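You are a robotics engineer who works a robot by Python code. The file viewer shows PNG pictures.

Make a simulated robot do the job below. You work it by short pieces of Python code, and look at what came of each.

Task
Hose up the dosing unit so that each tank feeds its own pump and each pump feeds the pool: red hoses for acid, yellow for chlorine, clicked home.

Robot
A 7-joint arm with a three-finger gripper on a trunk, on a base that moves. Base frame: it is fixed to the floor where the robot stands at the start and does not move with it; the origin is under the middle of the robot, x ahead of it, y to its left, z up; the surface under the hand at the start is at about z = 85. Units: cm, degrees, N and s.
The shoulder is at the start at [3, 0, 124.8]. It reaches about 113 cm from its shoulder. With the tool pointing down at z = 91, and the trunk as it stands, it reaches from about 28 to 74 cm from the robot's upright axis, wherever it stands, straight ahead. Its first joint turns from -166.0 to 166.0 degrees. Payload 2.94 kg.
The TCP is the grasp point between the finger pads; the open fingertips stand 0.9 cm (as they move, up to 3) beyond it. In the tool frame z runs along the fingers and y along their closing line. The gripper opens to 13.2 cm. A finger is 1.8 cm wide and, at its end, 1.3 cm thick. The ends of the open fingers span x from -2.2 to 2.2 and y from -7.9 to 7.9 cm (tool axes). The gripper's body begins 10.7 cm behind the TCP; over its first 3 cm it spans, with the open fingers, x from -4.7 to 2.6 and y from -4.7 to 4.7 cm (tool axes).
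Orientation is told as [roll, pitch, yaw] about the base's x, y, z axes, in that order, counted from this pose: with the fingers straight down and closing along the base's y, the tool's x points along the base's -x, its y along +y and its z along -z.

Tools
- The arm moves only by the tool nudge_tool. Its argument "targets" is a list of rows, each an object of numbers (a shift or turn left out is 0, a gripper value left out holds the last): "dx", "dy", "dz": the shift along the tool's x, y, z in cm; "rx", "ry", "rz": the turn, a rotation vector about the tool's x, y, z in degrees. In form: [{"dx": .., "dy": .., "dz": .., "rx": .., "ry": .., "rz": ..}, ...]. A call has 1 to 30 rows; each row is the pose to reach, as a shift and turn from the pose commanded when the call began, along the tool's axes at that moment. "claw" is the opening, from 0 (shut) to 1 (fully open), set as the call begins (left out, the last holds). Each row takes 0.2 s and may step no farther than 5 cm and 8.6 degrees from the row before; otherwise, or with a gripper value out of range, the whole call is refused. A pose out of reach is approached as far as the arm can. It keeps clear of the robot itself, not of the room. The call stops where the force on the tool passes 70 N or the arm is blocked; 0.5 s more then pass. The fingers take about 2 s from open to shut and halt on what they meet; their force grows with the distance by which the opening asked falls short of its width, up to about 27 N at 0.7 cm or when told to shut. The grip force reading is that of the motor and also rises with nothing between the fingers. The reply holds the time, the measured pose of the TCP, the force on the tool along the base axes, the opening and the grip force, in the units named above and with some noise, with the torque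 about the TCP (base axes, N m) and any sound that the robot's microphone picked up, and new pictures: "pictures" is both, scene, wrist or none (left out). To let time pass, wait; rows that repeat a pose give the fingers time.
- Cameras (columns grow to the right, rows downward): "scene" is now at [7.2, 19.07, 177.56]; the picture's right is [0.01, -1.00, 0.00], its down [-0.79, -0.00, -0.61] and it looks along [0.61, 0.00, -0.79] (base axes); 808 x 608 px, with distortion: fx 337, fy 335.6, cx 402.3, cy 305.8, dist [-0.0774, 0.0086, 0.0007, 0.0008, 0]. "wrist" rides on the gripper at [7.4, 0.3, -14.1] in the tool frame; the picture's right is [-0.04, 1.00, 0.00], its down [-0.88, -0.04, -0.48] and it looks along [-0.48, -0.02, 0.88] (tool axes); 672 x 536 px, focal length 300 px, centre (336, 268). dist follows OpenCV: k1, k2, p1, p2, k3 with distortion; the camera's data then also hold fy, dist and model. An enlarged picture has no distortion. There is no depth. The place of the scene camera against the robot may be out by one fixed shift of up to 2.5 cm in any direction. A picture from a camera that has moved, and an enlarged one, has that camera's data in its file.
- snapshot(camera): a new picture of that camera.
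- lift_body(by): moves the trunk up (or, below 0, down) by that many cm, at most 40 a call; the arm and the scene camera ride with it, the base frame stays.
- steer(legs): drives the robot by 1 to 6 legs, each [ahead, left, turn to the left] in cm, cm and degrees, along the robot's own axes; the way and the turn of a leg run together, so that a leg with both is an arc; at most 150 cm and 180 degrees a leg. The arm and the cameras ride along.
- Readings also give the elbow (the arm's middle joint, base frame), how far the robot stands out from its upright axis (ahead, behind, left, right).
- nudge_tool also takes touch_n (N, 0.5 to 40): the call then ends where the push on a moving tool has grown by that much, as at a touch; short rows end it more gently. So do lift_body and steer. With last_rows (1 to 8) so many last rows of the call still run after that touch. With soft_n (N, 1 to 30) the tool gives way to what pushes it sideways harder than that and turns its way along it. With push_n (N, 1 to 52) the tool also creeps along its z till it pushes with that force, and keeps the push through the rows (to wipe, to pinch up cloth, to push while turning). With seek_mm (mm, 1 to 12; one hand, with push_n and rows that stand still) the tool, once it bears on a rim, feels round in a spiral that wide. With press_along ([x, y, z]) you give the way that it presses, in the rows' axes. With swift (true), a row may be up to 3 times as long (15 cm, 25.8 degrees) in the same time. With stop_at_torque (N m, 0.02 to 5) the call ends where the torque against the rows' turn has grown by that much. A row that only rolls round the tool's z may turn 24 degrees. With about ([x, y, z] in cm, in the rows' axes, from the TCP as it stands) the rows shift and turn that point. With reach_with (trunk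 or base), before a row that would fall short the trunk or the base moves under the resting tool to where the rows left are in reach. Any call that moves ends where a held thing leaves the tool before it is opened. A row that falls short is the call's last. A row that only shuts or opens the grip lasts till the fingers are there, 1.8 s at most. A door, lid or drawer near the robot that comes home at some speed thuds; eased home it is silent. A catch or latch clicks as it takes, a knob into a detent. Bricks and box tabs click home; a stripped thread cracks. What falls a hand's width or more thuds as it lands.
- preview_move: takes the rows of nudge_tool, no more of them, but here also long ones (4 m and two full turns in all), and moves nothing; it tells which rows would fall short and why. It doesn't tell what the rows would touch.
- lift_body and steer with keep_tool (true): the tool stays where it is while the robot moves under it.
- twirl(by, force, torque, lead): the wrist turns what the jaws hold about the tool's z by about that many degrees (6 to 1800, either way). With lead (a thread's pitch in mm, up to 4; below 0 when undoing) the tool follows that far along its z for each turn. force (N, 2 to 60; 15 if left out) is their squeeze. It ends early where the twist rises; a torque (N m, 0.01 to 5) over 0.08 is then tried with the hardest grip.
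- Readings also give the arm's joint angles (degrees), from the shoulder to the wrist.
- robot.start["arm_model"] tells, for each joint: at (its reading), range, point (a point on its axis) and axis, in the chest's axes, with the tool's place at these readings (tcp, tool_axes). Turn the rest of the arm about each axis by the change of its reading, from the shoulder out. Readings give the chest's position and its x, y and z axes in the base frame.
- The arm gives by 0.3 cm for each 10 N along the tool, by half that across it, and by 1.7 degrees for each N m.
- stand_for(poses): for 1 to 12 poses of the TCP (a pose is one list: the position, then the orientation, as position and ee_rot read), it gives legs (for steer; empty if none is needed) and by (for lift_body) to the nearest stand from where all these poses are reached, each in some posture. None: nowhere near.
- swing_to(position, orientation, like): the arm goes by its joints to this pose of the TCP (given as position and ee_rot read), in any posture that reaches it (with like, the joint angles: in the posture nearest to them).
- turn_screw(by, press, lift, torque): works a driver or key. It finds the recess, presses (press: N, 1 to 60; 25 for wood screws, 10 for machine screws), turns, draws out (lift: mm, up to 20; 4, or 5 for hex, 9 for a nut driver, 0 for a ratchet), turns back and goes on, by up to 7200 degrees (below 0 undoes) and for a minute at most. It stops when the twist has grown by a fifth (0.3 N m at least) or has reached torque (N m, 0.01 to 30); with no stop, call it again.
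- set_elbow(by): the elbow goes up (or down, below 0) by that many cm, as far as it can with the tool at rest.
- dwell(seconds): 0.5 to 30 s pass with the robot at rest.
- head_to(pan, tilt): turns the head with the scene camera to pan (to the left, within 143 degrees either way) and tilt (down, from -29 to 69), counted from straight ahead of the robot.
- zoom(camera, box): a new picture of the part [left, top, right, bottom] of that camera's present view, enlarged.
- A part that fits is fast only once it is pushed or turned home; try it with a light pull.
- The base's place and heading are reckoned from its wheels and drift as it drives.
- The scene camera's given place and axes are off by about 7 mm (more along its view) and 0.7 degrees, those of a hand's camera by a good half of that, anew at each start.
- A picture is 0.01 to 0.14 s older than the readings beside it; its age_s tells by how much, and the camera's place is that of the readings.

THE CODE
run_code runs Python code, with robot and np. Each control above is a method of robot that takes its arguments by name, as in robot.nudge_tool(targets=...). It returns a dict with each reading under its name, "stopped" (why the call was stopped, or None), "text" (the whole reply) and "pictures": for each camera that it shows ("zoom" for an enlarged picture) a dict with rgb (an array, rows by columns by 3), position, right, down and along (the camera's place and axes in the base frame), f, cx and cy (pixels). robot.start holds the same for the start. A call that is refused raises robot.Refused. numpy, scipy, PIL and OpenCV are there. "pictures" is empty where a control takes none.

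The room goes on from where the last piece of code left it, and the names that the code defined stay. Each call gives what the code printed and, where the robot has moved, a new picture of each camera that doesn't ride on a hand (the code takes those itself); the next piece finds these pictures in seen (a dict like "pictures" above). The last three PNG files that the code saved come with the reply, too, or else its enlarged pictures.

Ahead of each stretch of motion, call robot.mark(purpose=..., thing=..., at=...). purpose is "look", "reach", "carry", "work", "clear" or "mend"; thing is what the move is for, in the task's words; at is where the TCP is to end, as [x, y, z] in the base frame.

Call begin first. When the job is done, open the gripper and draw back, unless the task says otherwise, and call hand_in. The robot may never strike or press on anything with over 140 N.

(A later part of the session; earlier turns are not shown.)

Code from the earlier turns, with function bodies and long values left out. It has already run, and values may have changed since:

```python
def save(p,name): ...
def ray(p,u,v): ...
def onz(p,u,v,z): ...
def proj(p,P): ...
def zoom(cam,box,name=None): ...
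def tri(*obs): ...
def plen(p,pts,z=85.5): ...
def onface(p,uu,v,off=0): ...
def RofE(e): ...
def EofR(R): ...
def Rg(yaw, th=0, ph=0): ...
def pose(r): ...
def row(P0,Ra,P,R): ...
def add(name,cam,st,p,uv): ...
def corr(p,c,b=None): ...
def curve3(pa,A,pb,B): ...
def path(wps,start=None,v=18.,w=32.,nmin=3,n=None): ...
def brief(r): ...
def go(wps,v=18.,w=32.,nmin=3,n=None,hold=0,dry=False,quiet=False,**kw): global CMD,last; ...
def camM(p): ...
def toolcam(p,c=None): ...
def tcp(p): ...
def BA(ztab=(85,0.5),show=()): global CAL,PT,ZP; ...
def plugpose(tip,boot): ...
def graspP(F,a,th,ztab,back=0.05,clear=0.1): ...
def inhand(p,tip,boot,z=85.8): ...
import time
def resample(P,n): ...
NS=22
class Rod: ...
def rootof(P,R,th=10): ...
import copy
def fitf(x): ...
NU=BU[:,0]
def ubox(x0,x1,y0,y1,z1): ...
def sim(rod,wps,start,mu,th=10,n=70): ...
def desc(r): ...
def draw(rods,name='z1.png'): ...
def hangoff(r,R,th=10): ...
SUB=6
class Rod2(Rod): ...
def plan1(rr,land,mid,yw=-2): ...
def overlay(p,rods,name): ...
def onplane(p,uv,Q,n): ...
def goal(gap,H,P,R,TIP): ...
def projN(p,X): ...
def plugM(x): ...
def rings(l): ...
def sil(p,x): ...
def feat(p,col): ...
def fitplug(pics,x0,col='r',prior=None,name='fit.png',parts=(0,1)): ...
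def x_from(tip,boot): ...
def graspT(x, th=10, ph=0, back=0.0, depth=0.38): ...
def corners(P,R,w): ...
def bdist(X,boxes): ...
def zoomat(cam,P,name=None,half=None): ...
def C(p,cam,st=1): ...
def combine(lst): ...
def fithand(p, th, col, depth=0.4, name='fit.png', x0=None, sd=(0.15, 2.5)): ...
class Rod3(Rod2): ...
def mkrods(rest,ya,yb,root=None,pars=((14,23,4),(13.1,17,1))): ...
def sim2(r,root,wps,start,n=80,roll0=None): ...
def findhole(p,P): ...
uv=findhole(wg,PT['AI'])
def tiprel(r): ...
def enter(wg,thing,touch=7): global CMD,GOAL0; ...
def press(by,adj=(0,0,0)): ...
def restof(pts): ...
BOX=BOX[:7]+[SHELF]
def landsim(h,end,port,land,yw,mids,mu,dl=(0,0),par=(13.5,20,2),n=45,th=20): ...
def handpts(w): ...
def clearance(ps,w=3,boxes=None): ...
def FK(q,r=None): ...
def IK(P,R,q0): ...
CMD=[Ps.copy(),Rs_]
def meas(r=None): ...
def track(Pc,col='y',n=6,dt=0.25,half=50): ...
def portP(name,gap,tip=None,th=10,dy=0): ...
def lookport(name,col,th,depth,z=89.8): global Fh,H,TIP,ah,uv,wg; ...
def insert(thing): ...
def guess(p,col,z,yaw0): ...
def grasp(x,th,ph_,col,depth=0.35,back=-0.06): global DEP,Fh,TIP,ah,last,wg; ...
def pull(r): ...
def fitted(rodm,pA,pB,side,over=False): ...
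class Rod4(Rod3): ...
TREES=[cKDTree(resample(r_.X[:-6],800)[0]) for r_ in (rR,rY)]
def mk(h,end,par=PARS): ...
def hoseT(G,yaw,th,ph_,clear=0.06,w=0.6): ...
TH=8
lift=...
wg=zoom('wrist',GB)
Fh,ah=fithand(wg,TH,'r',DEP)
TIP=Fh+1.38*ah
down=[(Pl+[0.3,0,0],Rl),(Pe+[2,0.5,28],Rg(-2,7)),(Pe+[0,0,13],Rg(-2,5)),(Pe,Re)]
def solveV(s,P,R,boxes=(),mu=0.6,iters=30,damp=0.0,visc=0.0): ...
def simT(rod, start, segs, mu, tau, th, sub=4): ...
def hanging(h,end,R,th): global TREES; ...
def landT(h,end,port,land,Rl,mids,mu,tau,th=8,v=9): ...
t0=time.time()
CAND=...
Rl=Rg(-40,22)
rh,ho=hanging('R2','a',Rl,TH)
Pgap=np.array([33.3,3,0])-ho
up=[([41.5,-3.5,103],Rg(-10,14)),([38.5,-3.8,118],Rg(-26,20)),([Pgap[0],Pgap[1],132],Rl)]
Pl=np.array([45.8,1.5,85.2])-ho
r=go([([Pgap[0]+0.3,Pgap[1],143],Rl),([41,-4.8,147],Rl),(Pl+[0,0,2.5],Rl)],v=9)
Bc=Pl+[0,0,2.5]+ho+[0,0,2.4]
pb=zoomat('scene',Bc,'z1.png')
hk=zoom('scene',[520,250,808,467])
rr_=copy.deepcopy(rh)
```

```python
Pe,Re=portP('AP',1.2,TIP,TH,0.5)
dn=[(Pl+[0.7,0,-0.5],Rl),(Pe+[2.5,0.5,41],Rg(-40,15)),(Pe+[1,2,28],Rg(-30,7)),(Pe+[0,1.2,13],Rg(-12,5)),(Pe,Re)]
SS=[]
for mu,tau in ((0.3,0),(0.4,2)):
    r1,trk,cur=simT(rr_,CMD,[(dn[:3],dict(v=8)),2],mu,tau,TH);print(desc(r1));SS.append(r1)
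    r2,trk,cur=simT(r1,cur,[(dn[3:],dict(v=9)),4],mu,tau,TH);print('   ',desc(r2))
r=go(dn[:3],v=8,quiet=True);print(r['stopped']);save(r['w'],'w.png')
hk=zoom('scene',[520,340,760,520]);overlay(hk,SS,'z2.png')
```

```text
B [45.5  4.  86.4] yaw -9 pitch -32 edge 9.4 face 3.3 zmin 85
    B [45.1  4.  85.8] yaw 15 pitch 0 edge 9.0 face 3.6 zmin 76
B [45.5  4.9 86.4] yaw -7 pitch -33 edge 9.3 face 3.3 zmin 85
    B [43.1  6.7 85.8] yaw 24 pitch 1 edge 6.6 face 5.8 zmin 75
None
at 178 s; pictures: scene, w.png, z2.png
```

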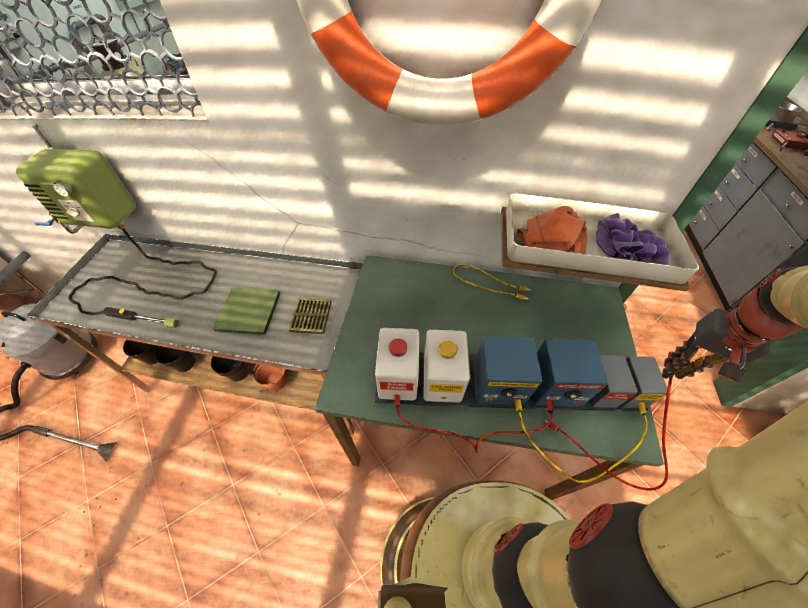

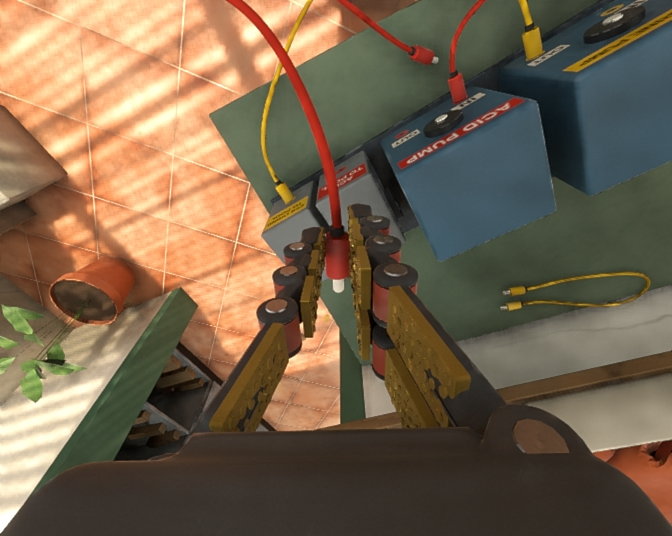

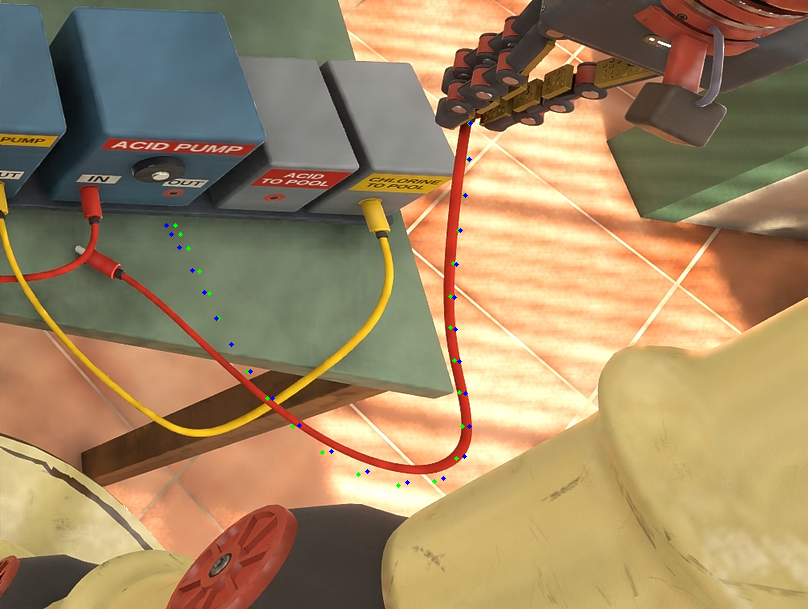

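```python
pa=zoomat('wrist',[43,11,86]);pb=zoomat('scene',[43,11,86]);qk=C(hk,'s');qw=C(r['w'],'w')
t_,b_=tri((qk,77,249),(qw,438,61)),tri((qk,124,276),(qw,409,50));print(t_,b_)
xB=fitplug([pa,pb],x_from(t_[0],b_[0]),'r')
st2=(Pl+[0,0,2.5],Rl);SS=[];CF=[]
for mu,tau in ((0.05,0),(0.12,0),(0.2,0),(0.12,1.5),(0.2,1.5),(0.3,4)):
    r0=copy.deepcopy(rr_)
    r1,trk,cur=simT(r0,st2,[(dn[:3],dict(v=8)),2],mu,tau,TH);print(mu,tau,desc(r1));SS.append(r1);CF.append((mu,tau))
    r2,trk,cur=simT(r1,cur,[(dn[3:],dict(v=9)),4],mu,tau,TH);print('   ',desc(r2))
overlay(hk,SS,'z2.png')
```

```text
(array([45.105, 13.818, 84.701]), [0.12, 0.12]) (array([41.865, 10.793, 86.621]), [0.26, 0.26])
plug [ 44.559  13.315  85.698  42.786 -23.827] rms 0.79 68
0.05 0 B [46.8 20.5 86.1] yaw 54 pitch -21 edge 8.0 face 2.6 zmin 85
    B [29.6 -0.3 43. ] yaw -110 pitch -87 edge -5.6 face 19.0 zmin 41
0.12 0 B [46.7 19.1 86.1] yaw 51 pitch -21 edge 8.2 face 2.7 zmin 85
    B [29.6 -0.3 43. ] yaw -110 pitch -87 edge -5.6 face 19.0 zmin 41
0.2 0 B [46.4 16.1 86.1] yaw 45 pitch -21 edge 8.4 face 2.9 zmin 85
    B [34.7  0.2 59.5] yaw 1 pitch -75 edge -0.7 face 13.9 zmin 57
0.12 1.5 B [46.8 19.9 86.1] yaw 53 pitch -21 edge 8.1 face 2.6 zmin 85
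    B [35.9  1.2 61.6] yaw 24 pitch -74 edge 0.3 face 12.8 zmin 59
0.2 1.5 B [46.5 17.4 86.1] yaw 47 pitch -22 edge 8.3 face 2.8 zmin 85
    B [37.  14.9 85.5] yaw 47 pitch 13 edge -0.8 face 12.3 zmin 73
0.3 4 B [45.6  7.1 86.4] yaw 8 pitch -32 edge 9.0 face 3.3 zmin 85
    B [38.7 10.9 85.9] yaw 40 pitch 13 edge 1.6 face 10.4 zmin 74
at 178 s; pictures: fit.png, z2.png
```

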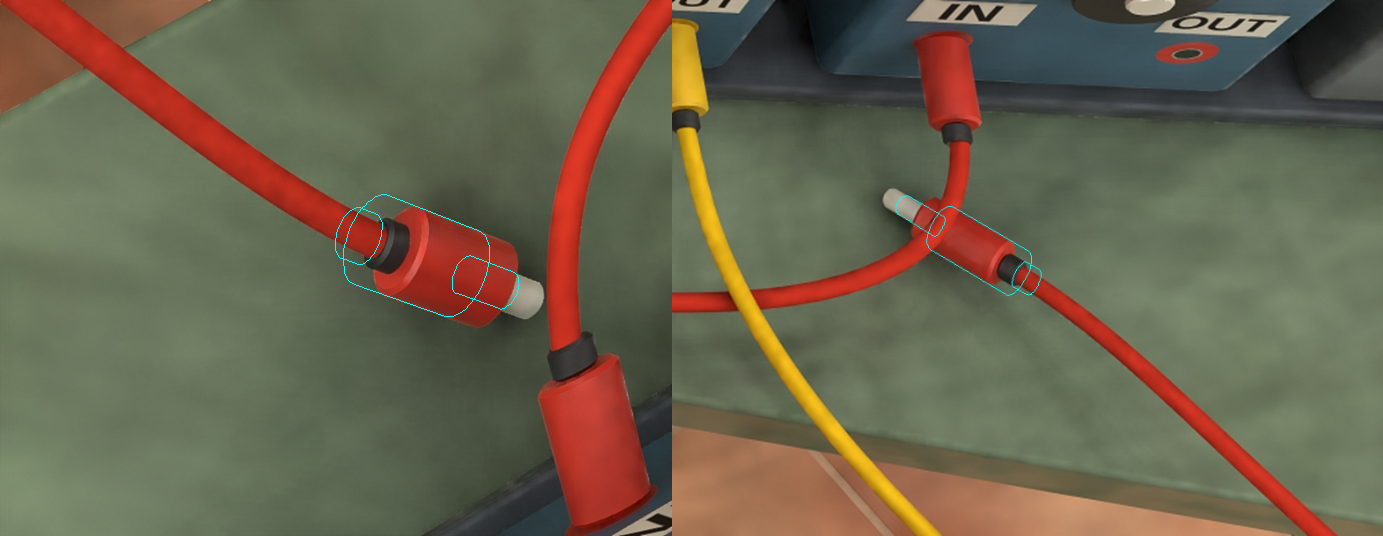

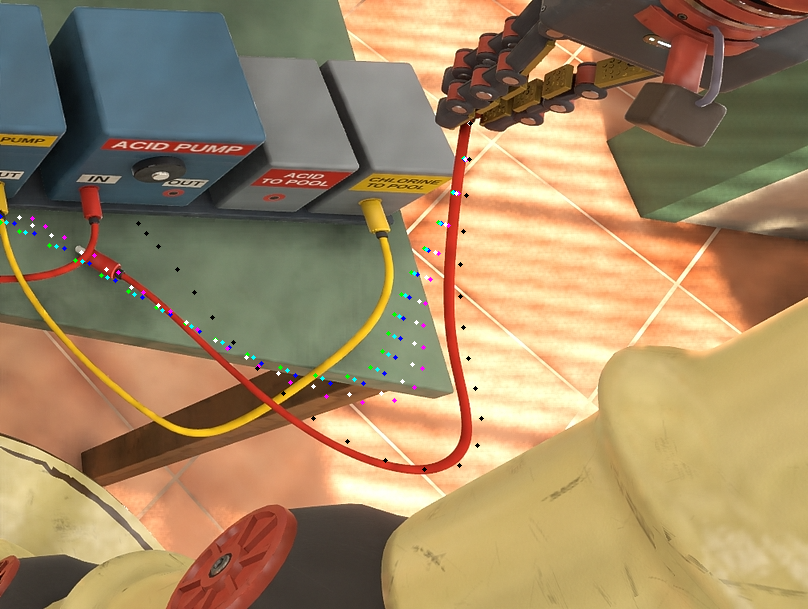

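```python
xB=np.array([44.55,13.3,85.85,43,-22.]);aB=plugM(xB)[:,0]
r0=copy.deepcopy(SS[-1]);X0=r0.X.copy();rt0=rootof(*CMD,TH)
for f in np.linspace(0,1,25):
    r0.pin={-1:X0[-1]*(1-f)+f*(xB[:3]+aB),-3:X0[-3]*(1-f)+f*(xB[:3]-2.4*aB)};r0.solve(*rt0,BOX,0,iters=30)
r0.pin=None;r0.Nf=SS[2].Nf.copy()
for _ in range(4): r0.solve(*rt0,BOX,1.0,iters=30)
overlay(hk,[r0],'z2.png');print(desc(r0))
for mu in (0.1,0.15,0.2,0.25):
    print(mu,desc(simT(r0,CMD,[4],mu,0,TH)[0]))
def tryp(mids,mus=(0.18,0.25,0.4),tau=0,pr=True):
    wps=[(Pe+m[:3],Rg(*m[3:])) for m in mids]+[(Pe,Re)];out=[]
    if pr: print(mids,clearance(path(wps),1.6)[0][0])
    for mu in mus:
        r_,trk,_=simT(r0,CMD,[(wps,dict(v=9)),3],mu,tau,TH);out.append(r_)
        if pr: print('   ',mu,desc(r_))
    return out
t0=time.time()
for m in ([(0,1.2,13,-12,5)],[(0,-8,16,-30,5),(0,-8,4,-15,5)],[(0,0,14,-50,5),(0,0,3,-40,5)],[(0,-3,14,-30,0,-25),(0,-2,3,-15,0,-20)],[(0,-3,14,-30,0,20),(0,-2,3,-15,0,15)],[(6,-5,16,-40,0),(0,-4,10,-30,0)],[(0,4,14,-30,-10),(0,2,4,-15,0)]): tryp(m)
print(time.time()-t0)
```

```text
B [43.7 12.6 86.2] yaw 41 pitch -23 edge 6.2 face 5.5 zmin 85
0.1 B [46.3 20.1 86.1] yaw 55 pitch -21 edge 7.6 face 3.2 zmin 85
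0.15 B [46.4 19.2 86.1] yaw 52 pitch -21 edge 7.8 face 3.0 zmin 85
0.2 B [46.4 18.4 86.1] yaw 51 pitch -21 edge 7.9 face 3.0 zmin 85
0.25 B [46.2 17.6 86.1] yaw 49 pitch -21 edge 7.9 face 3.1 zmin 85
[(0, 1.2, 13, -12, 5)] 2.63
    0.18 B [34.6 -0.2 59.5] yaw 0 pitch -75 edge -0.7 face 14.0 zmin 57
    0.25 B [37.3 15.3 85.6] yaw 46 pitch 12 edge -0.5 face 12.0 zmin 73
    0.4 B [43.4 14.6 85.8] yaw 38 pitch 0 edge 5.6 face 5.9 zmin 76
[(0, -8, 16, -30, 5), (0, -8, 4, -15, 5)] 2.0
    0.18 B [34.4 -1.2 59.2] yaw -2 pitch -75 edge -0.7 face 14.2 zmin 57
    0.25 B [38.  12.3 85.9] yaw 49 pitch 12 edge 0.7 face 11.1 zmin 74
    0.4 B [42.1 12.6 85.8] yaw 41 pitch 1 edge 4.7 face 7.0 zmin 75
[(0, 0, 14, -50, 5), (0, 0, 3, -40, 5)] 1.8
    0.18 B [34.6 -0.2 59.5] yaw 0 pitch -75 edge -0.7 face 14.0 zmin 57
    0.25 B [37.5 15.5 85.6] yaw 46 pitch 11 edge -0.3 face 11.8 zmin 73
    0.4 B [45.5 15.6 85.8] yaw 34 pitch -1 edge 7.5 face 3.8 zmin 77
[(0, -3, 14, -30, 0, -25), (0, -2, 3, -15, 0, -20)] 1.8
    0.18 B [34.6 -0.1 59.5] yaw 0 pitch -75 edge -0.7 face 14.0 zmin 57
    0.25 B [39.4 15.  85.8] yaw 45 pitch 9 edge 1.7 face 9.8 zmin 75
    0.4 B [43.3 13.8 85.8] yaw 38 pitch 0 edge 5.6 face 5.9 zmin 76
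[(0, -3, 14, -30, 0, 20), (0, -2, 3, -15, 0, 15)] 2.14
    0.18 B [29.6 -0.7 43. ] yaw -108 pitch -87 edge -5.6 face 19.0 zmin 41
    0.25 B [29.5 -0.9 43. ] yaw -108 pitch -87 edge -5.6 face 19.0 zmin 41
    0.4 B [29.6 -0.1 43. ] yaw -111 pitch -87 edge -5.6 face 19.0 zmin 41
[(6, -5, 16, -40, 0), (0, -4, 10, -30, 0)] 2.18
    0.18 B [34.6  0.1 59.5] yaw 1 pitch -75 edge -0.7 face 14.0 zmin 57
    0.25 B [37.  15.  85.5] yaw 46 pitch 13 edge -0.7 face 12.2 zmin 73
    0.4 B [43.4 14.4 85.8] yaw 37 pitch 0 edge 5.6 face 5.8 zmin 76
[(0, 4, 14, -30, -10), (0, 2, 4, -15, 0)] 2.37
    0.18 B [34.6 -0.2 59.5] yaw 0 pitch -75 edge -0.7 face 14.0 zmin 57
    0.25 B [38.5 15.9 85.8] yaw 49 pitch 9 edge 0.6 face 10.7 zmin 74
    0.4 B [45.  16.  85.8] yaw 35 pitch -0 edge 7.0 face 4.2 zmin 77
34.846890449523926
at 178 s; pictures: z2.png
```

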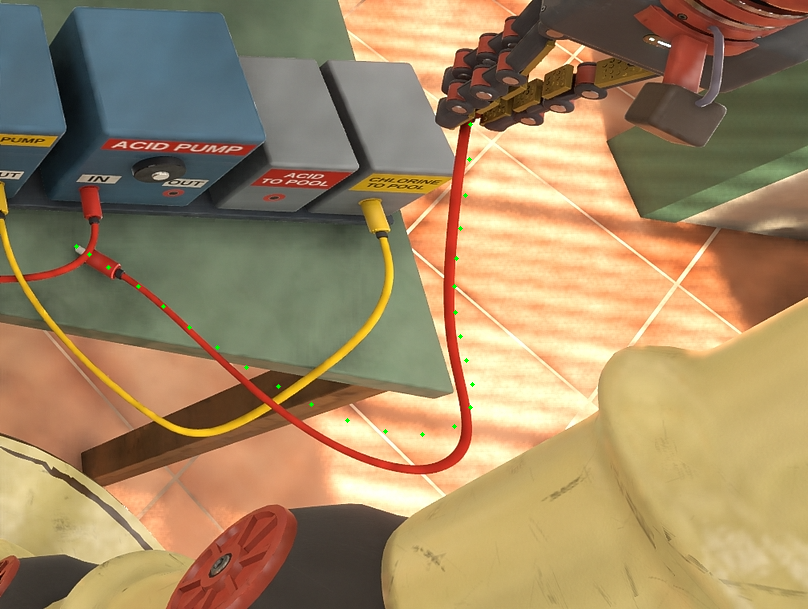

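```python
def fk5(s,q,P,R):
    X,J,Rs=Rod3.fk(s,q,P,R);X[-2]=J[-1]+Rs[-1][:,0]*3.3;X[-1]=J[-1]+Rs[-1][:,0]*4.55;return X,J,Rs
Rod4.fk=fk5
def MU(pin,body,hose=None):
    m=np.full(NS*SUB+6,hose or body,float);m[-6:]=body;m[-1]=pin;return m
t0=time.time();SS=[]
rh1,ho1=hanging('R2','a',Rg(-3,22),TH);st1=(lift[-1][0],Rg(-3,22));rh1.X=rh1.X+st1[0]
for pin,body in ((0.05,0.5),(0.15,0.5),(0.15,0.9),(0.22,0.5)):
    r1,trk,cur=simT(rr_,st2,[(dn[:3],dict(v=8)),2],MU(pin,body),0.5,TH);print(pin,body,desc(r1));SS.append(r1)
    r2,trk,cur=simT(rh1,st1,[(down,dict(v=14)),1],MU(pin,body),0.5,TH);print('   first try',desc(r2),[X[-1].round(0).tolist() for X in trk[10:28:3]])
overlay(hk,SS,'z2.png');print(time.time()-t0)
```

```text
0.05 0.5 B [46.8 20.2 86.1] yaw 54 pitch -20 edge 8.1 face 2.6 zmin 85
   first try B [31.4  2.4 41.6] yaw -116 pitch -87 edge -4.2 face 17.3 zmin 39 [[43.0, 11.0, 85.0], [36.0, 11.0, 80.0], [34.0, 4.0, 65.0], [37.0, 8.0, 55.0], [34.0, 3.0, 45.0], [31.0, 2.0, 40.0]]
0.15 0.5 B [46.6 18.1 86.1] yaw 49 pitch -21 edge 8.2 face 2.8 zmin 85
   first try B [39.5 15.9 85.8] yaw 53 pitch 8 edge 1.6 face 9.8 zmin 75 [[43.0, 10.0, 85.0], [41.0, 16.0, 85.0], [41.0, 18.0, 85.0], [41.0, 18.0, 86.0], [41.0, 18.0, 86.0], [41.0, 18.0, 86.0]]
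0.15 0.9 B [46.6 17.9 86.1] yaw 49 pitch -21 edge 8.2 face 2.8 zmin 85
   first try B [39.7 15.8 85.8] yaw 58 pitch 6 edge 1.7 face 9.6 zmin 75 [[43.0, 10.0, 85.0], [41.0, 16.0, 85.0], [41.0, 18.0, 85.0], [41.0, 18.0, 86.0], [41.0, 18.0, 86.0], [41.0, 18.0, 86.0]]
0.22 0.5 B [45.7  9.  86.3] yaw 20 pitch -26 edge 8.7 face 3.3 zmin 85
   first try B [41.  14.1 85.8] yaw 47 pitch 4 edge 3.3 face 8.2 zmin 75 [[44.0, 8.0, 85.0], [43.0, 14.0, 85.0], [43.0, 16.0, 85.0], [43.0, 16.0, 86.0], [43.0, 16.0, 86.0], [43.0, 16.0, 86.0]]
11.397564172744751
at 178 s; pictures: z2.png
```

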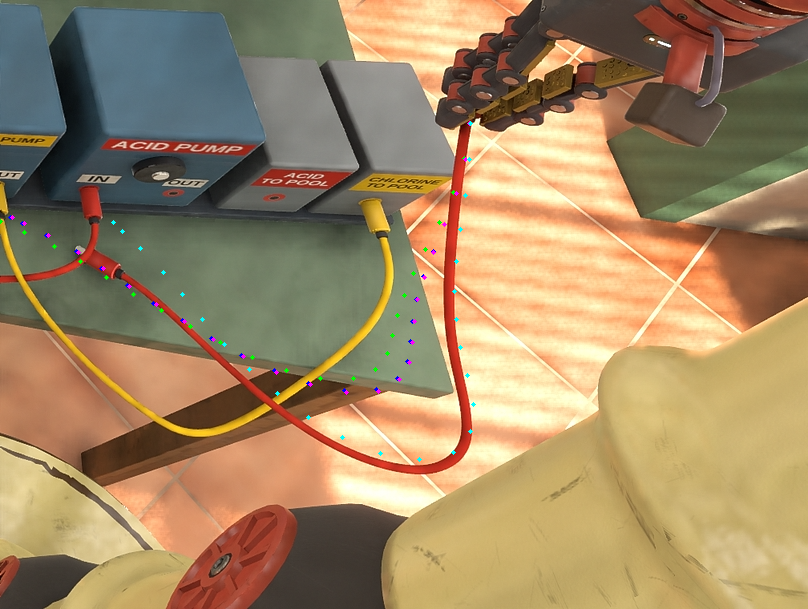

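```python
r0.X=r0.fk(r0.q,*rt0)[0]
MODS=[(0.05,0.4),(0.2,0.6),(0.1,0.25)]
def tryp(mids,mods=MODS,tau=0.5):
    wps=[(Pe+m[:3],Rg(*m[3:])) for m in mids]+[(Pe,Re)];out=[]
    print(mids,clearance(path(wps),1.6)[0][0])
    for m in mods:
        r_,trk,_=simT(r0,CMD,[(wps,dict(v=9,w=20)),3],MU(*m),tau,TH);out.append(r_);print('   ',m,desc(r_))
    return out
t0=time.time()
for m in ([(1,0,31,-75,10),(0,0,14,-60,5),(0,0,3,-30,5)],
[(2,-8,31,-50,10),(0,-8,14,-40,5),(0,-3,4,-20,5)],
[(1,-6,30,-70,10),(0,-6,14,-50,5),(0,-2,4,-20,5)],
[(3,-12,30,-40,10),(0,-12,14,-30,5),(0,-4,5,-15,5)],
[(1,-4,29,-60,10,-20),(0,-4,14,-40,5,-20),(0,-2,4,-20,5,-10)],
[(0,-3,28,-90,10),(0,-3,14,-60,5),(0,-1,4,-20,5)]): tryp(m)
print(time.time()-t0)
```

```text
[(1, 0, 31, -75, 10), (0, 0, 14, -60, 5), (0, 0, 3, -30, 5)] 1.82
    (0.05, 0.4) B [50.4 17.4 87. ] yaw 35 pitch 5 edge 12.1 face -1.1 zmin 79
    (0.2, 0.6) B [46.2 16.8 85.8] yaw 42 pitch -1 edge 8.0 face 3.1 zmin 77
    (0.1, 0.25) B [39.7 16.  85.9] yaw 46 pitch 8 edge 1.7 face 9.6 zmin 75
[(2, -8, 31, -50, 10), (0, -8, 14, -40, 5), (0, -3, 4, -20, 5)] 1.93
    (0.05, 0.4) B [44.9 12.5 85.8] yaw 36 pitch -1 edge 7.4 face 4.2 zmin 76
    (0.2, 0.6) B [45.6 12.5 85.8] yaw 41 pitch -2 edge 8.1 face 3.5 zmin 76
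    (0.1, 0.25) B [39.5 14.5 85.9] yaw 47 pitch 9 edge 1.8 face 9.7 zmin 75
[(1, -6, 30, -70, 10), (0, -6, 14, -50, 5), (0, -2, 4, -20, 5)] 1.96
    (0.05, 0.4) B [44.7 15.8 85.8] yaw 40 pitch -1 edge 6.7 face 4.6 zmin 76
    (0.2, 0.6) B [45.8 13.5 85.8] yaw 41 pitch -2 edge 8.2 face 3.4 zmin 77
    (0.1, 0.25) B [38.8 16.1 85.9] yaw 49 pitch 9 edge 0.9 face 10.5 zmin 74
[(3, -12, 30, -40, 10), (0, -12, 14, -30, 5), (0, -4, 5, -15, 5)] 2.17
    (0.05, 0.4) B [44.8  8.8 85.8] yaw 31 pitch -1 edge 7.9 face 4.2 zmin 76
    (0.2, 0.6) B [45.3  9.7 85.8] yaw 37 pitch -1 edge 8.3 face 3.7 zmin 76
    (0.1, 0.25) B [39.1 12.  85.9] yaw 46 pitch 11 edge 1.8 face 10.0 zmin 74
[(1, -4, 29, -60, 10, -20), (0, -4, 14, -40, 5, -20), (0, -2, 4, -20, 5, -10)] 2.05
    (0.05, 0.4) B [44.6 14.5 85.8] yaw 39 pitch -1 edge 6.8 face 4.6 zmin 76
    (0.2, 0.6) B [45.6 12.9 85.8] yaw 42 pitch -2 edge 8.1 face 3.5 zmin 77
    (0.1, 0.25) B [39.8 15.6 85.9] yaw 47 pitch 8 edge 1.9 face 9.5 zmin 75
[(0, -3, 28, -90, 10), (0, -3, 14, -60, 5), (0, -1, 4, -20, 5)] 1.99
    (0.05, 0.4) B [45.6 16.  85.8] yaw 38 pitch -1 edge 7.6 face 3.6 zmin 77
    (0.2, 0.6) B [46.3 16.4 85.8] yaw 45 pitch -2 edge 8.2 face 3.0 zmin 77
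    (0.1, 0.25) B [38.9 16.1 85.9] yaw 48 pitch 8 edge 1.0 face 10.3 zmin 74
33.96664333343506
at 178 s; pictures: none, as the robot has not moved
```

```python
r=go([(Pe+[2.5,-9,29.5],Rg(-38,9)),(Pe+[2,-13,26],Rg(-38,8))],v=8,quiet=True);print(r['stopped']);save(r['w'],'w.png')
time.sleep(1)
hk=zoom('scene',[520,340,760,520],'z2.png');qk=C(hk,'s')
```

```text
None
at 181 s; pictures: scene, w.png, z2.png
```

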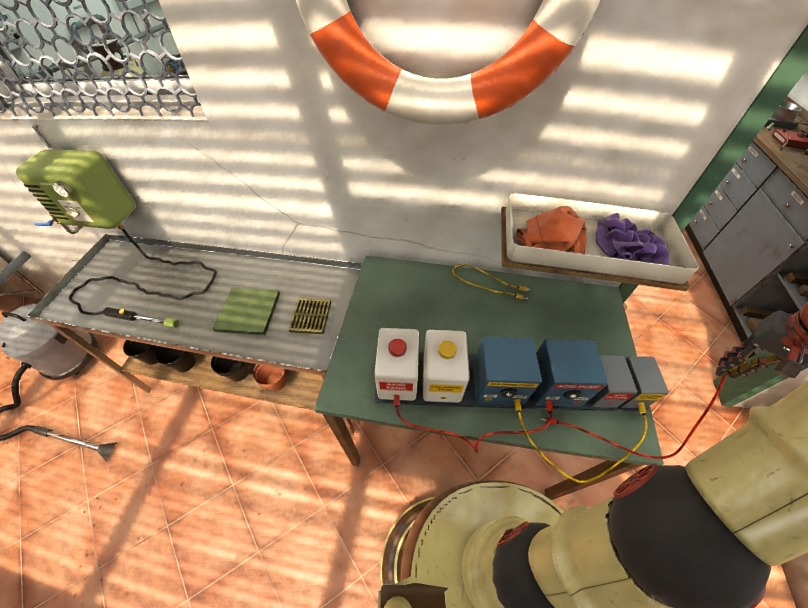

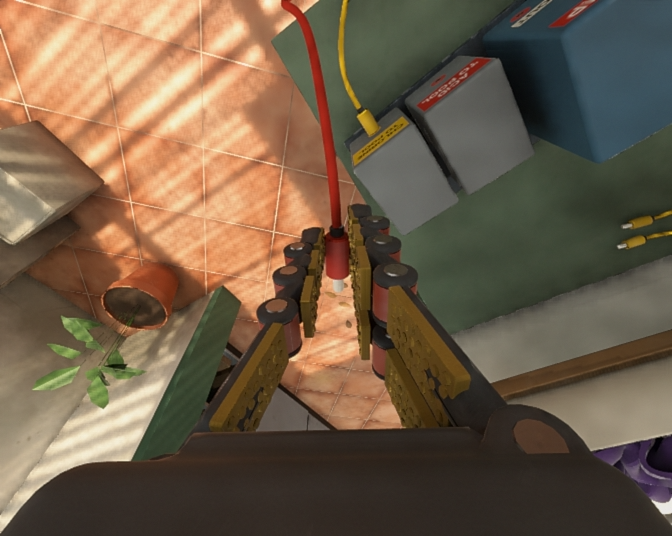

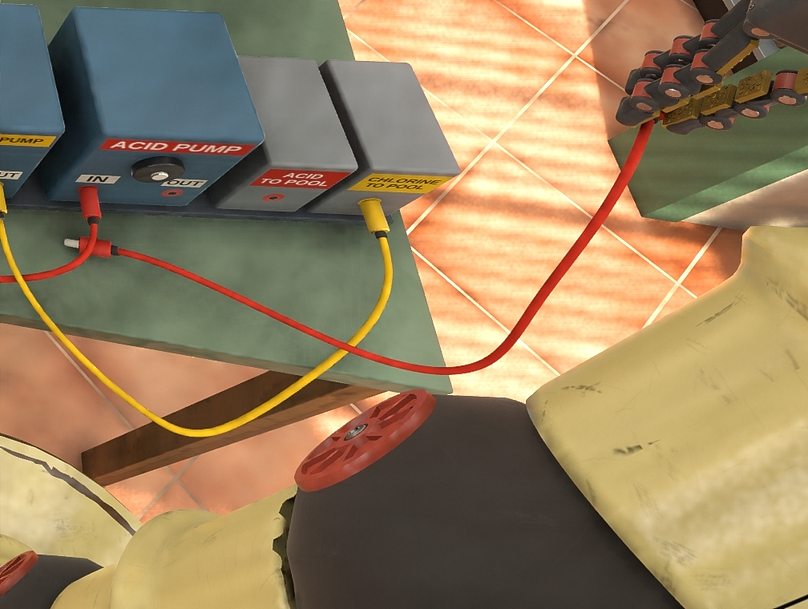

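```python
print(onz(qk,66,242,85.35),onz(qk,118,252,86.5))
st3=dn[2];seg=[(Pe+[2.5,-9,29.5],Rg(-38,9)),(Pe+[2,-13,26],Rg(-38,8))];SS=[];MM=[(0.05,0.4),(0.2,0.6),(0.1,0.25),(0.5,1.0)]
for m in MM:
    r1,trk,cur=simT(r0,st3,[(seg,dict(v=8)),1],MU(*m),0.5,TH);print(m,desc(r1));SS.append(r1)
overlay(hk,SS,'z2.png')
```

```text
[45.697 14.904 85.35 ] [44.413 10.636 86.5  ]
(0.05, 0.4) B [46.1 12.  86. ] yaw 70 pitch -17 edge 8.7 face 3.0 zmin 85
(0.2, 0.6) B [45.8 13.4 86. ] yaw 72 pitch -17 edge 8.1 face 3.4 zmin 85
(0.1, 0.25) B [46.3 11.4 86. ] yaw 69 pitch -17 edge 9.0 face 2.8 zmin 85
(0.5, 1.0) B [44.8 12.4 86. ] yaw 73 pitch -17 edge 7.3 face 4.3 zmin 85
at 181 s; pictures: z2.png
```

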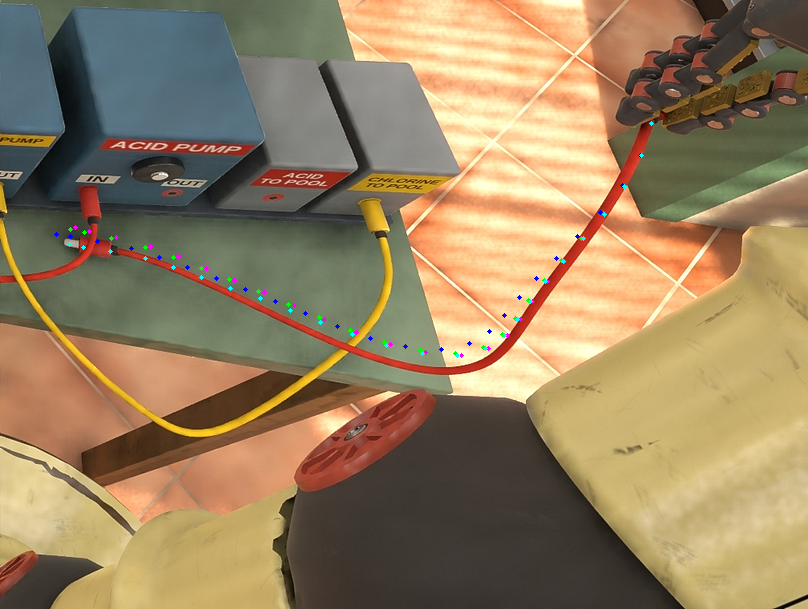

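```python
r0=SS[3];MODS=[(0.05,0.4),(0.3,0.8),(0.1,0.28)]
t0=time.time()
for m in ([(0,-13,14,-30,5),(0,-4,6,-15,5)],
[(2,-22,22,-35,5),(1,-18,12,-30,5),(0,-5,7,-15,5)],
[(2,-24,26,-38,5),(1,-20,14,-30,5),(0,-5,7,-15,5)],
[(2,-18,20,-10,5),(0,-16,10,0,5),(0,-5,7,0,5)],
[(2,-20,18,-30,5,-20),(0,-16,10,-25,5,-25),(0,-5,7,-10,5,-15)],
[(2,-22,22,-50,5),(1,-18,11,-50,5),(0,-5,7,-30,5)],
[(1,-17,16,-30,5),(0,-17,8,-20,5),(0,-5,7,-10,5)]): tryp(m,MODS)
print(time.time()-t0)
```

```text
[(0, -13, 14, -30, 5), (0, -4, 6, -15, 5)] 2.33
    (0.05, 0.4) B [42.8 11.3 85.8] yaw 40 pitch 0 edge 5.6 face 6.2 zmin 75
    (0.3, 0.8) B [45.3 10.1 85.8] yaw 43 pitch -2 edge 8.2 face 3.8 zmin 76
    (0.1, 0.28) B [39.6 12.4 85.9] yaw 46 pitch 9 edge 2.2 face 9.5 zmin 75
[(2, -22, 22, -35, 5), (1, -18, 12, -30, 5), (0, -5, 7, -15, 5)] 2.34
    (0.05, 0.4) B [43.6  5.7 85.8] yaw 29 pitch -0 edge 7.3 face 5.3 zmin 75
    (0.3, 0.8) B [45.   7.5 85.8] yaw 40 pitch -1 edge 8.4 face 3.9 zmin 76
    (0.1, 0.28) B [39.   9.4 85.9] yaw 43 pitch 10 edge 2.1 face 10.0 zmin 74
[(2, -24, 26, -38, 5), (1, -20, 14, -30, 5), (0, -5, 7, -15, 5)] 2.27
    (0.05, 0.4) B [44.   1.1 85.8] yaw 17 pitch 0 edge 8.4 face 4.7 zmin 75
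    (0.3, 0.8) B [44.5  3.2 85.8] yaw 34 pitch -0 edge 8.5 face 4.3 zmin 76
    (0.1, 0.28) B [38.7  8.5 85.9] yaw 44 pitch 11 edge 2.0 face 10.2 zmin 74
[(2, -18, 20, -10, 5), (0, -16, 10, 0, 5), (0, -5, 7, 0, 5)] 2.63
    (0.05, 0.4) B [42.   5.8 85.8] yaw 34 pitch 1 edge 5.7 face 6.8 zmin 75
    (0.3, 0.8) B [45.   8.  85.8] yaw 40 pitch -1 edge 8.3 face 3.9 zmin 76
    (0.1, 0.28) B [31.7 11.1 80.5] yaw 70 pitch -16 edge -5.3 face 17.4 zmin 74
[(2, -20, 18, -30, 5, -20), (0, -16, 10, -25, 5, -25), (0, -5, 7, -10, 5, -15)] 2.39
    (0.05, 0.4) B [43.1  6.4 85.8] yaw 32 pitch -0 edge 6.7 face 5.8 zmin 75
    (0.3, 0.8) B [45.   8.8 85.8] yaw 42 pitch -1 edge 8.2 face 4.0 zmin 76
    (0.1, 0.28) B [39.7  9.  85.9] yaw 42 pitch 7 edge 2.8 face 9.3 zmin 74
[(2, -22, 22, -50, 5), (1, -18, 11, -50, 5), (0, -5, 7, -30, 5)] 2.07
    (0.05, 0.4) B [43.8  7.8 85.8] yaw 32 pitch -0 edge 7.1 face 5.2 zmin 75
    (0.3, 0.8) B [45.   9.2 85.8] yaw 43 pitch -1 edge 8.1 face 4.0 zmin 76
    (0.1, 0.28) B [39.7 10.6 85.9] yaw 43 pitch 8 edge 2.6 face 9.4 zmin 75
[(1, -17, 16, -30, 5), (0, -17, 8, -20, 5), (0, -5, 7, -10, 5)] 2.49
    (0.05, 0.4) B [42.7  9.5 85.8] yaw 38 pitch 0 edge 5.8 face 6.3 zmin 75
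    (0.3, 0.8) B [45.1  9.7 85.8] yaw 43 pitch -1 edge 8.1 face 3.9 zmin 76
    (0.1, 0.28) B [39.2  9.9 85.9] yaw 44 pitch 10 edge 2.2 face 9.9 zmin 74
40.008859634399414
at 181 s; pictures: none, as the robot has not moved
```

```python
m=[(2,-24,26,-38,5),(1,-20,14,-32,5),(0.2,-8,8,-20,5)]
wps=[(Pe+a[:3],Rg(*a[3:])) for a in m];go(wps,v=9,dry=True)
r=go(wps,v=9,quiet=True);print(r['stopped']);save(r['w'],'w.png')
hk=zoom('scene',[520,340,760,520],'z2.png');qk=C(hk,'s')
```

```text
23 every row is in reach
None
at 187 s; pictures: scene, w.png, z2.png
```

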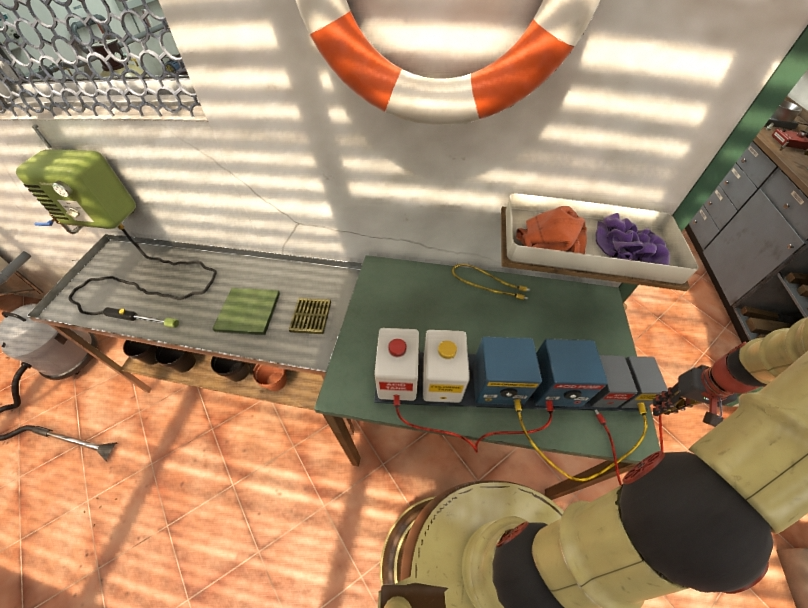

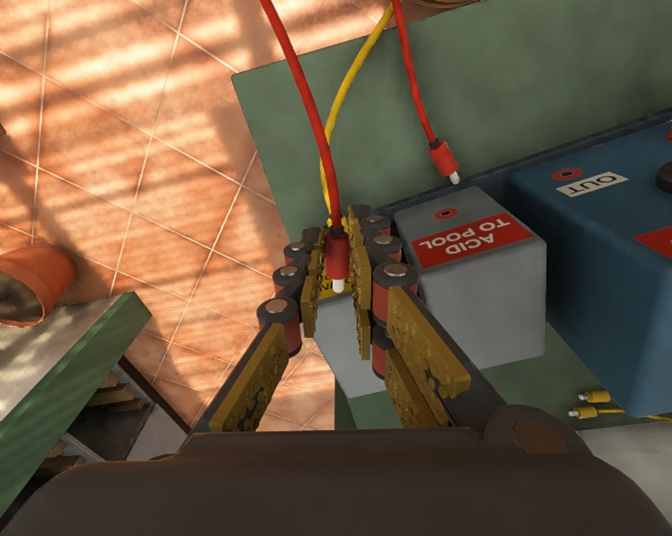

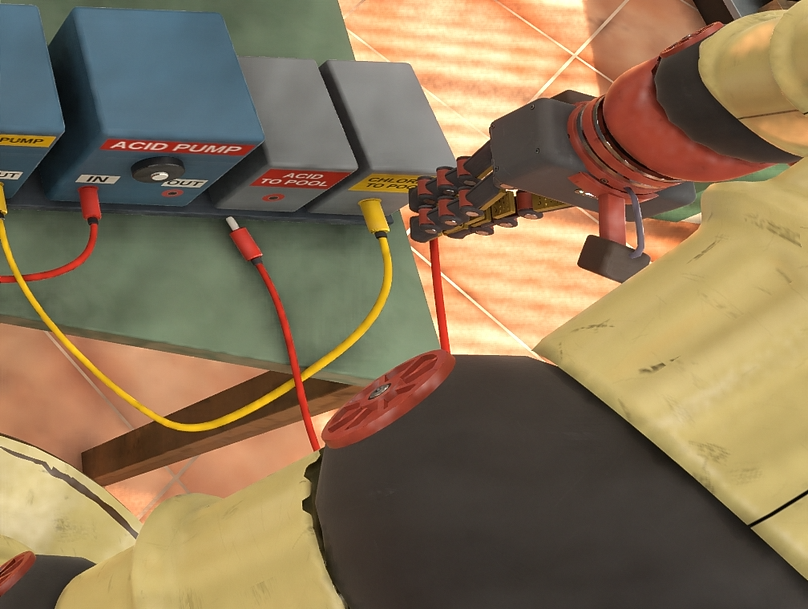

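```python
robot.mark(purpose='carry',thing='second red hose to the acid-to-pool port',at=[float(t) for t in Pe])
r=go([(Pe+[-0.2,0.8,3.5],Rg(-12,6)),(Pe,Re)],v=8,quiet=True);print(r['stopped'],r['joint angles']);save(r['w'],'w.png')
hk=zoom('scene',[520,370,700,505],'z2.png');qk=C(hk,'s')
lookport('AP','r',TH,DEP)
```

```text
None [54.7, 22.4, 30.9, 104.5, 21.4, 18.1, -72.7]
plug [ 2.688 -0.054 -2.607 -0.981  0.448] rms 1.06 106
nominal front 2.6
hole px [358.225 385.154] pred [363.008 377.304] size [0.78 0.53]
H [48.775 -4.274 89.8  ] map [48.62  -4.181 89.778] tip [47.493 -4.406 89.81 ] axis [ 1.    -0.009  0.013]
at 190 s; pictures: scene, w.png, z2.png, fit.png
```

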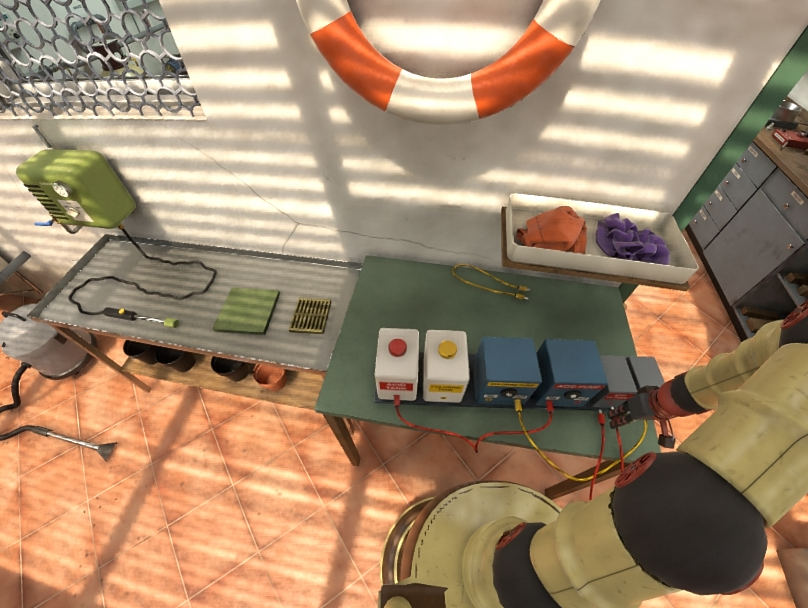

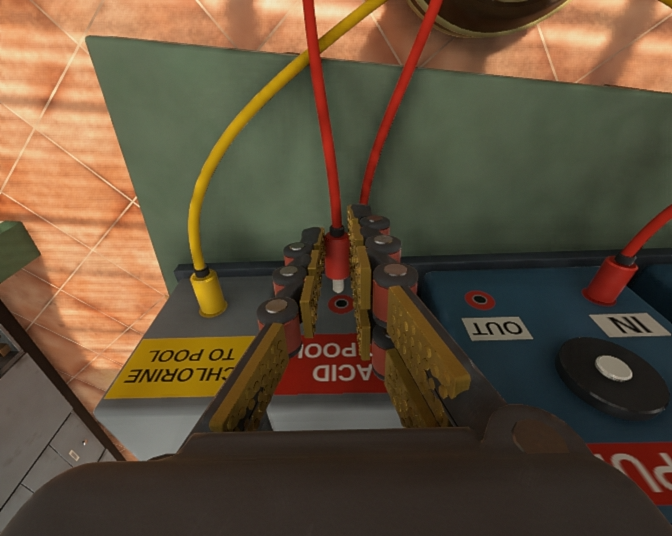

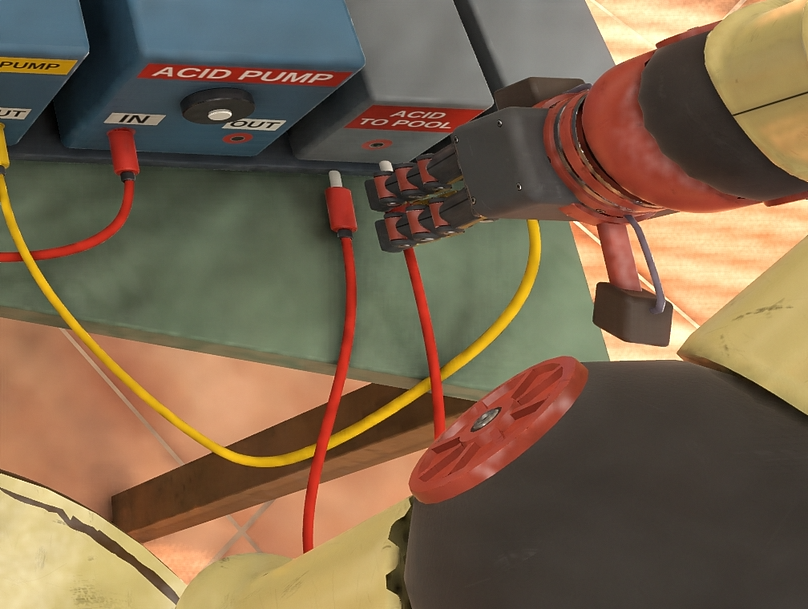

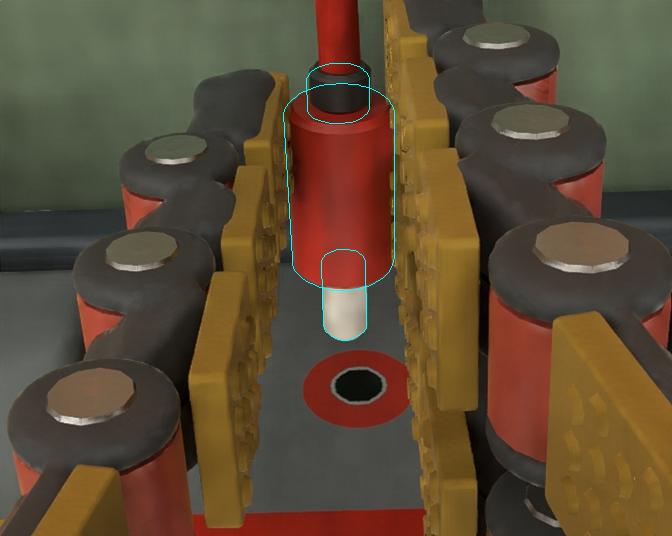

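```python
TIP=Fh+1.38*ah;DP=np.array([0.15,0.0,0])
Pe,Re=portP('AO',1.2,TIP,8.6,0.7)
robot.mark(purpose='carry',thing='second red hose to the acid pump OUT port',at=[float(t) for t in Pe])
r=go([((CMD[0]+Pe)/2+[0,0,0.8],Re),(Pe,Re)],v=8,quiet=True);print(r['stopped'],r['joint angles']);save(r['w'],'w.png')
hk=zoom('scene',[500,370,680,505],'z2.png');qk=C(hk,'s')
lookport('AO','r',TH,DEP)
```

```text
None [46.9, 13.9, 37.7, 111.7, 30.6, 12.4, -74.9]
plug [ 2.693 -0.055 -2.599 -1.095  0.501] rms 1.13 106
nominal front 2.6
hole px [349.384 383.475] pred [351.561 387.729] size [0.78 0.54]
H [48.932  5.305 89.8  ] map [49.053  5.334 89.78 ] tip [47.836  5.304 89.676] axis [ 1.    -0.006  0.018]
at 192 s; pictures: scene, w.png, z2.png, fit.png
```

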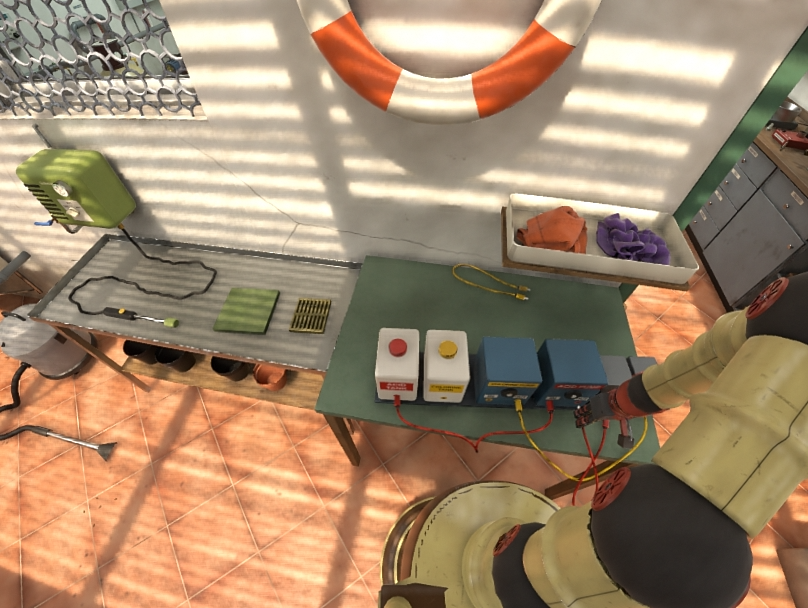

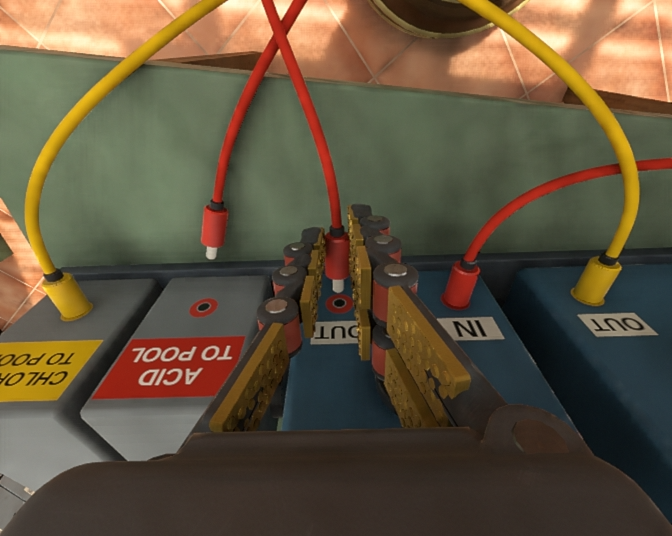

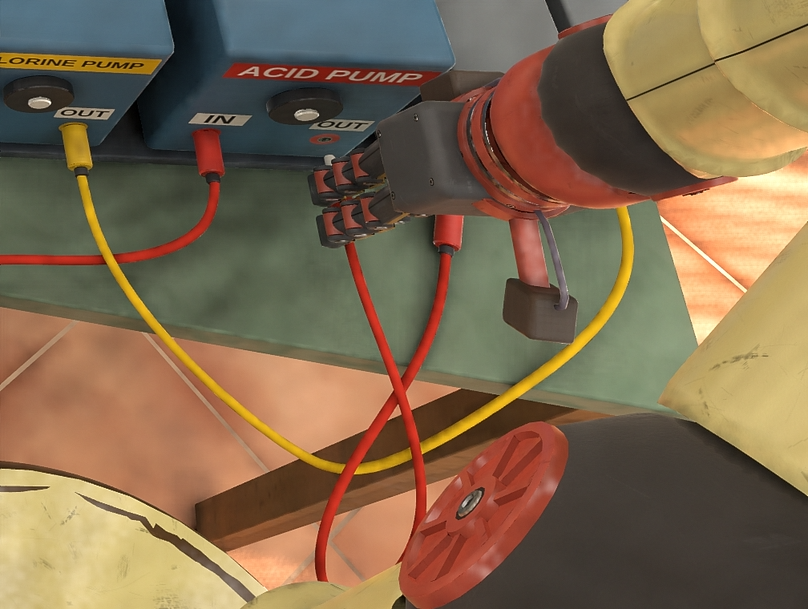

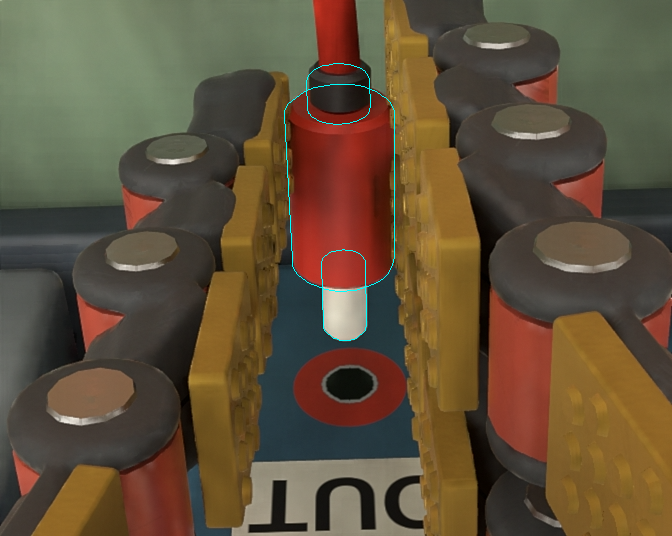

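```python
def pull(r):
    f=np.array(r.get('mean force') or r['contact_force']);by=-(f@NU)*0.044+0.2
    r=go([(CMD[0]-NU*by,CMD[1])],v=2,hold=3,quiet=True)
    print('pull',by,r['stopped'],r.get('mean force'),[l for l in r['text'].split('\n') if 'heard' in l],r['joint angles']);tiprel(r);return r
H=onz(C(wg,'w'),*uv,89.73)
r=insert('second red hose into the acid pump OUT port')
pa=zoomat('wrist',[45.3,-3,85.8],'z3.png')
```

```text
stopped in row 9: the force on the tool changed by as much as was asked; the commanded pose now lies on the row's line, as far along as the tool got [-2.0, -0.6, 0.2] [-0.03, 0.09, -0.01] None [45.0, 15.9, 35.6, 111.1, 28.5, 12.4, -70.7]
tip rel hole [ 0.78  0.11 -0.  ]
press None [-22.33, -2.89, 2.63] [-0.09, 0.51, -0.13] []
tip rel hole [ 0.83  0.13 -0.04]
snap False
at 197 s; pictures: scene, z1.png, z3.png
```

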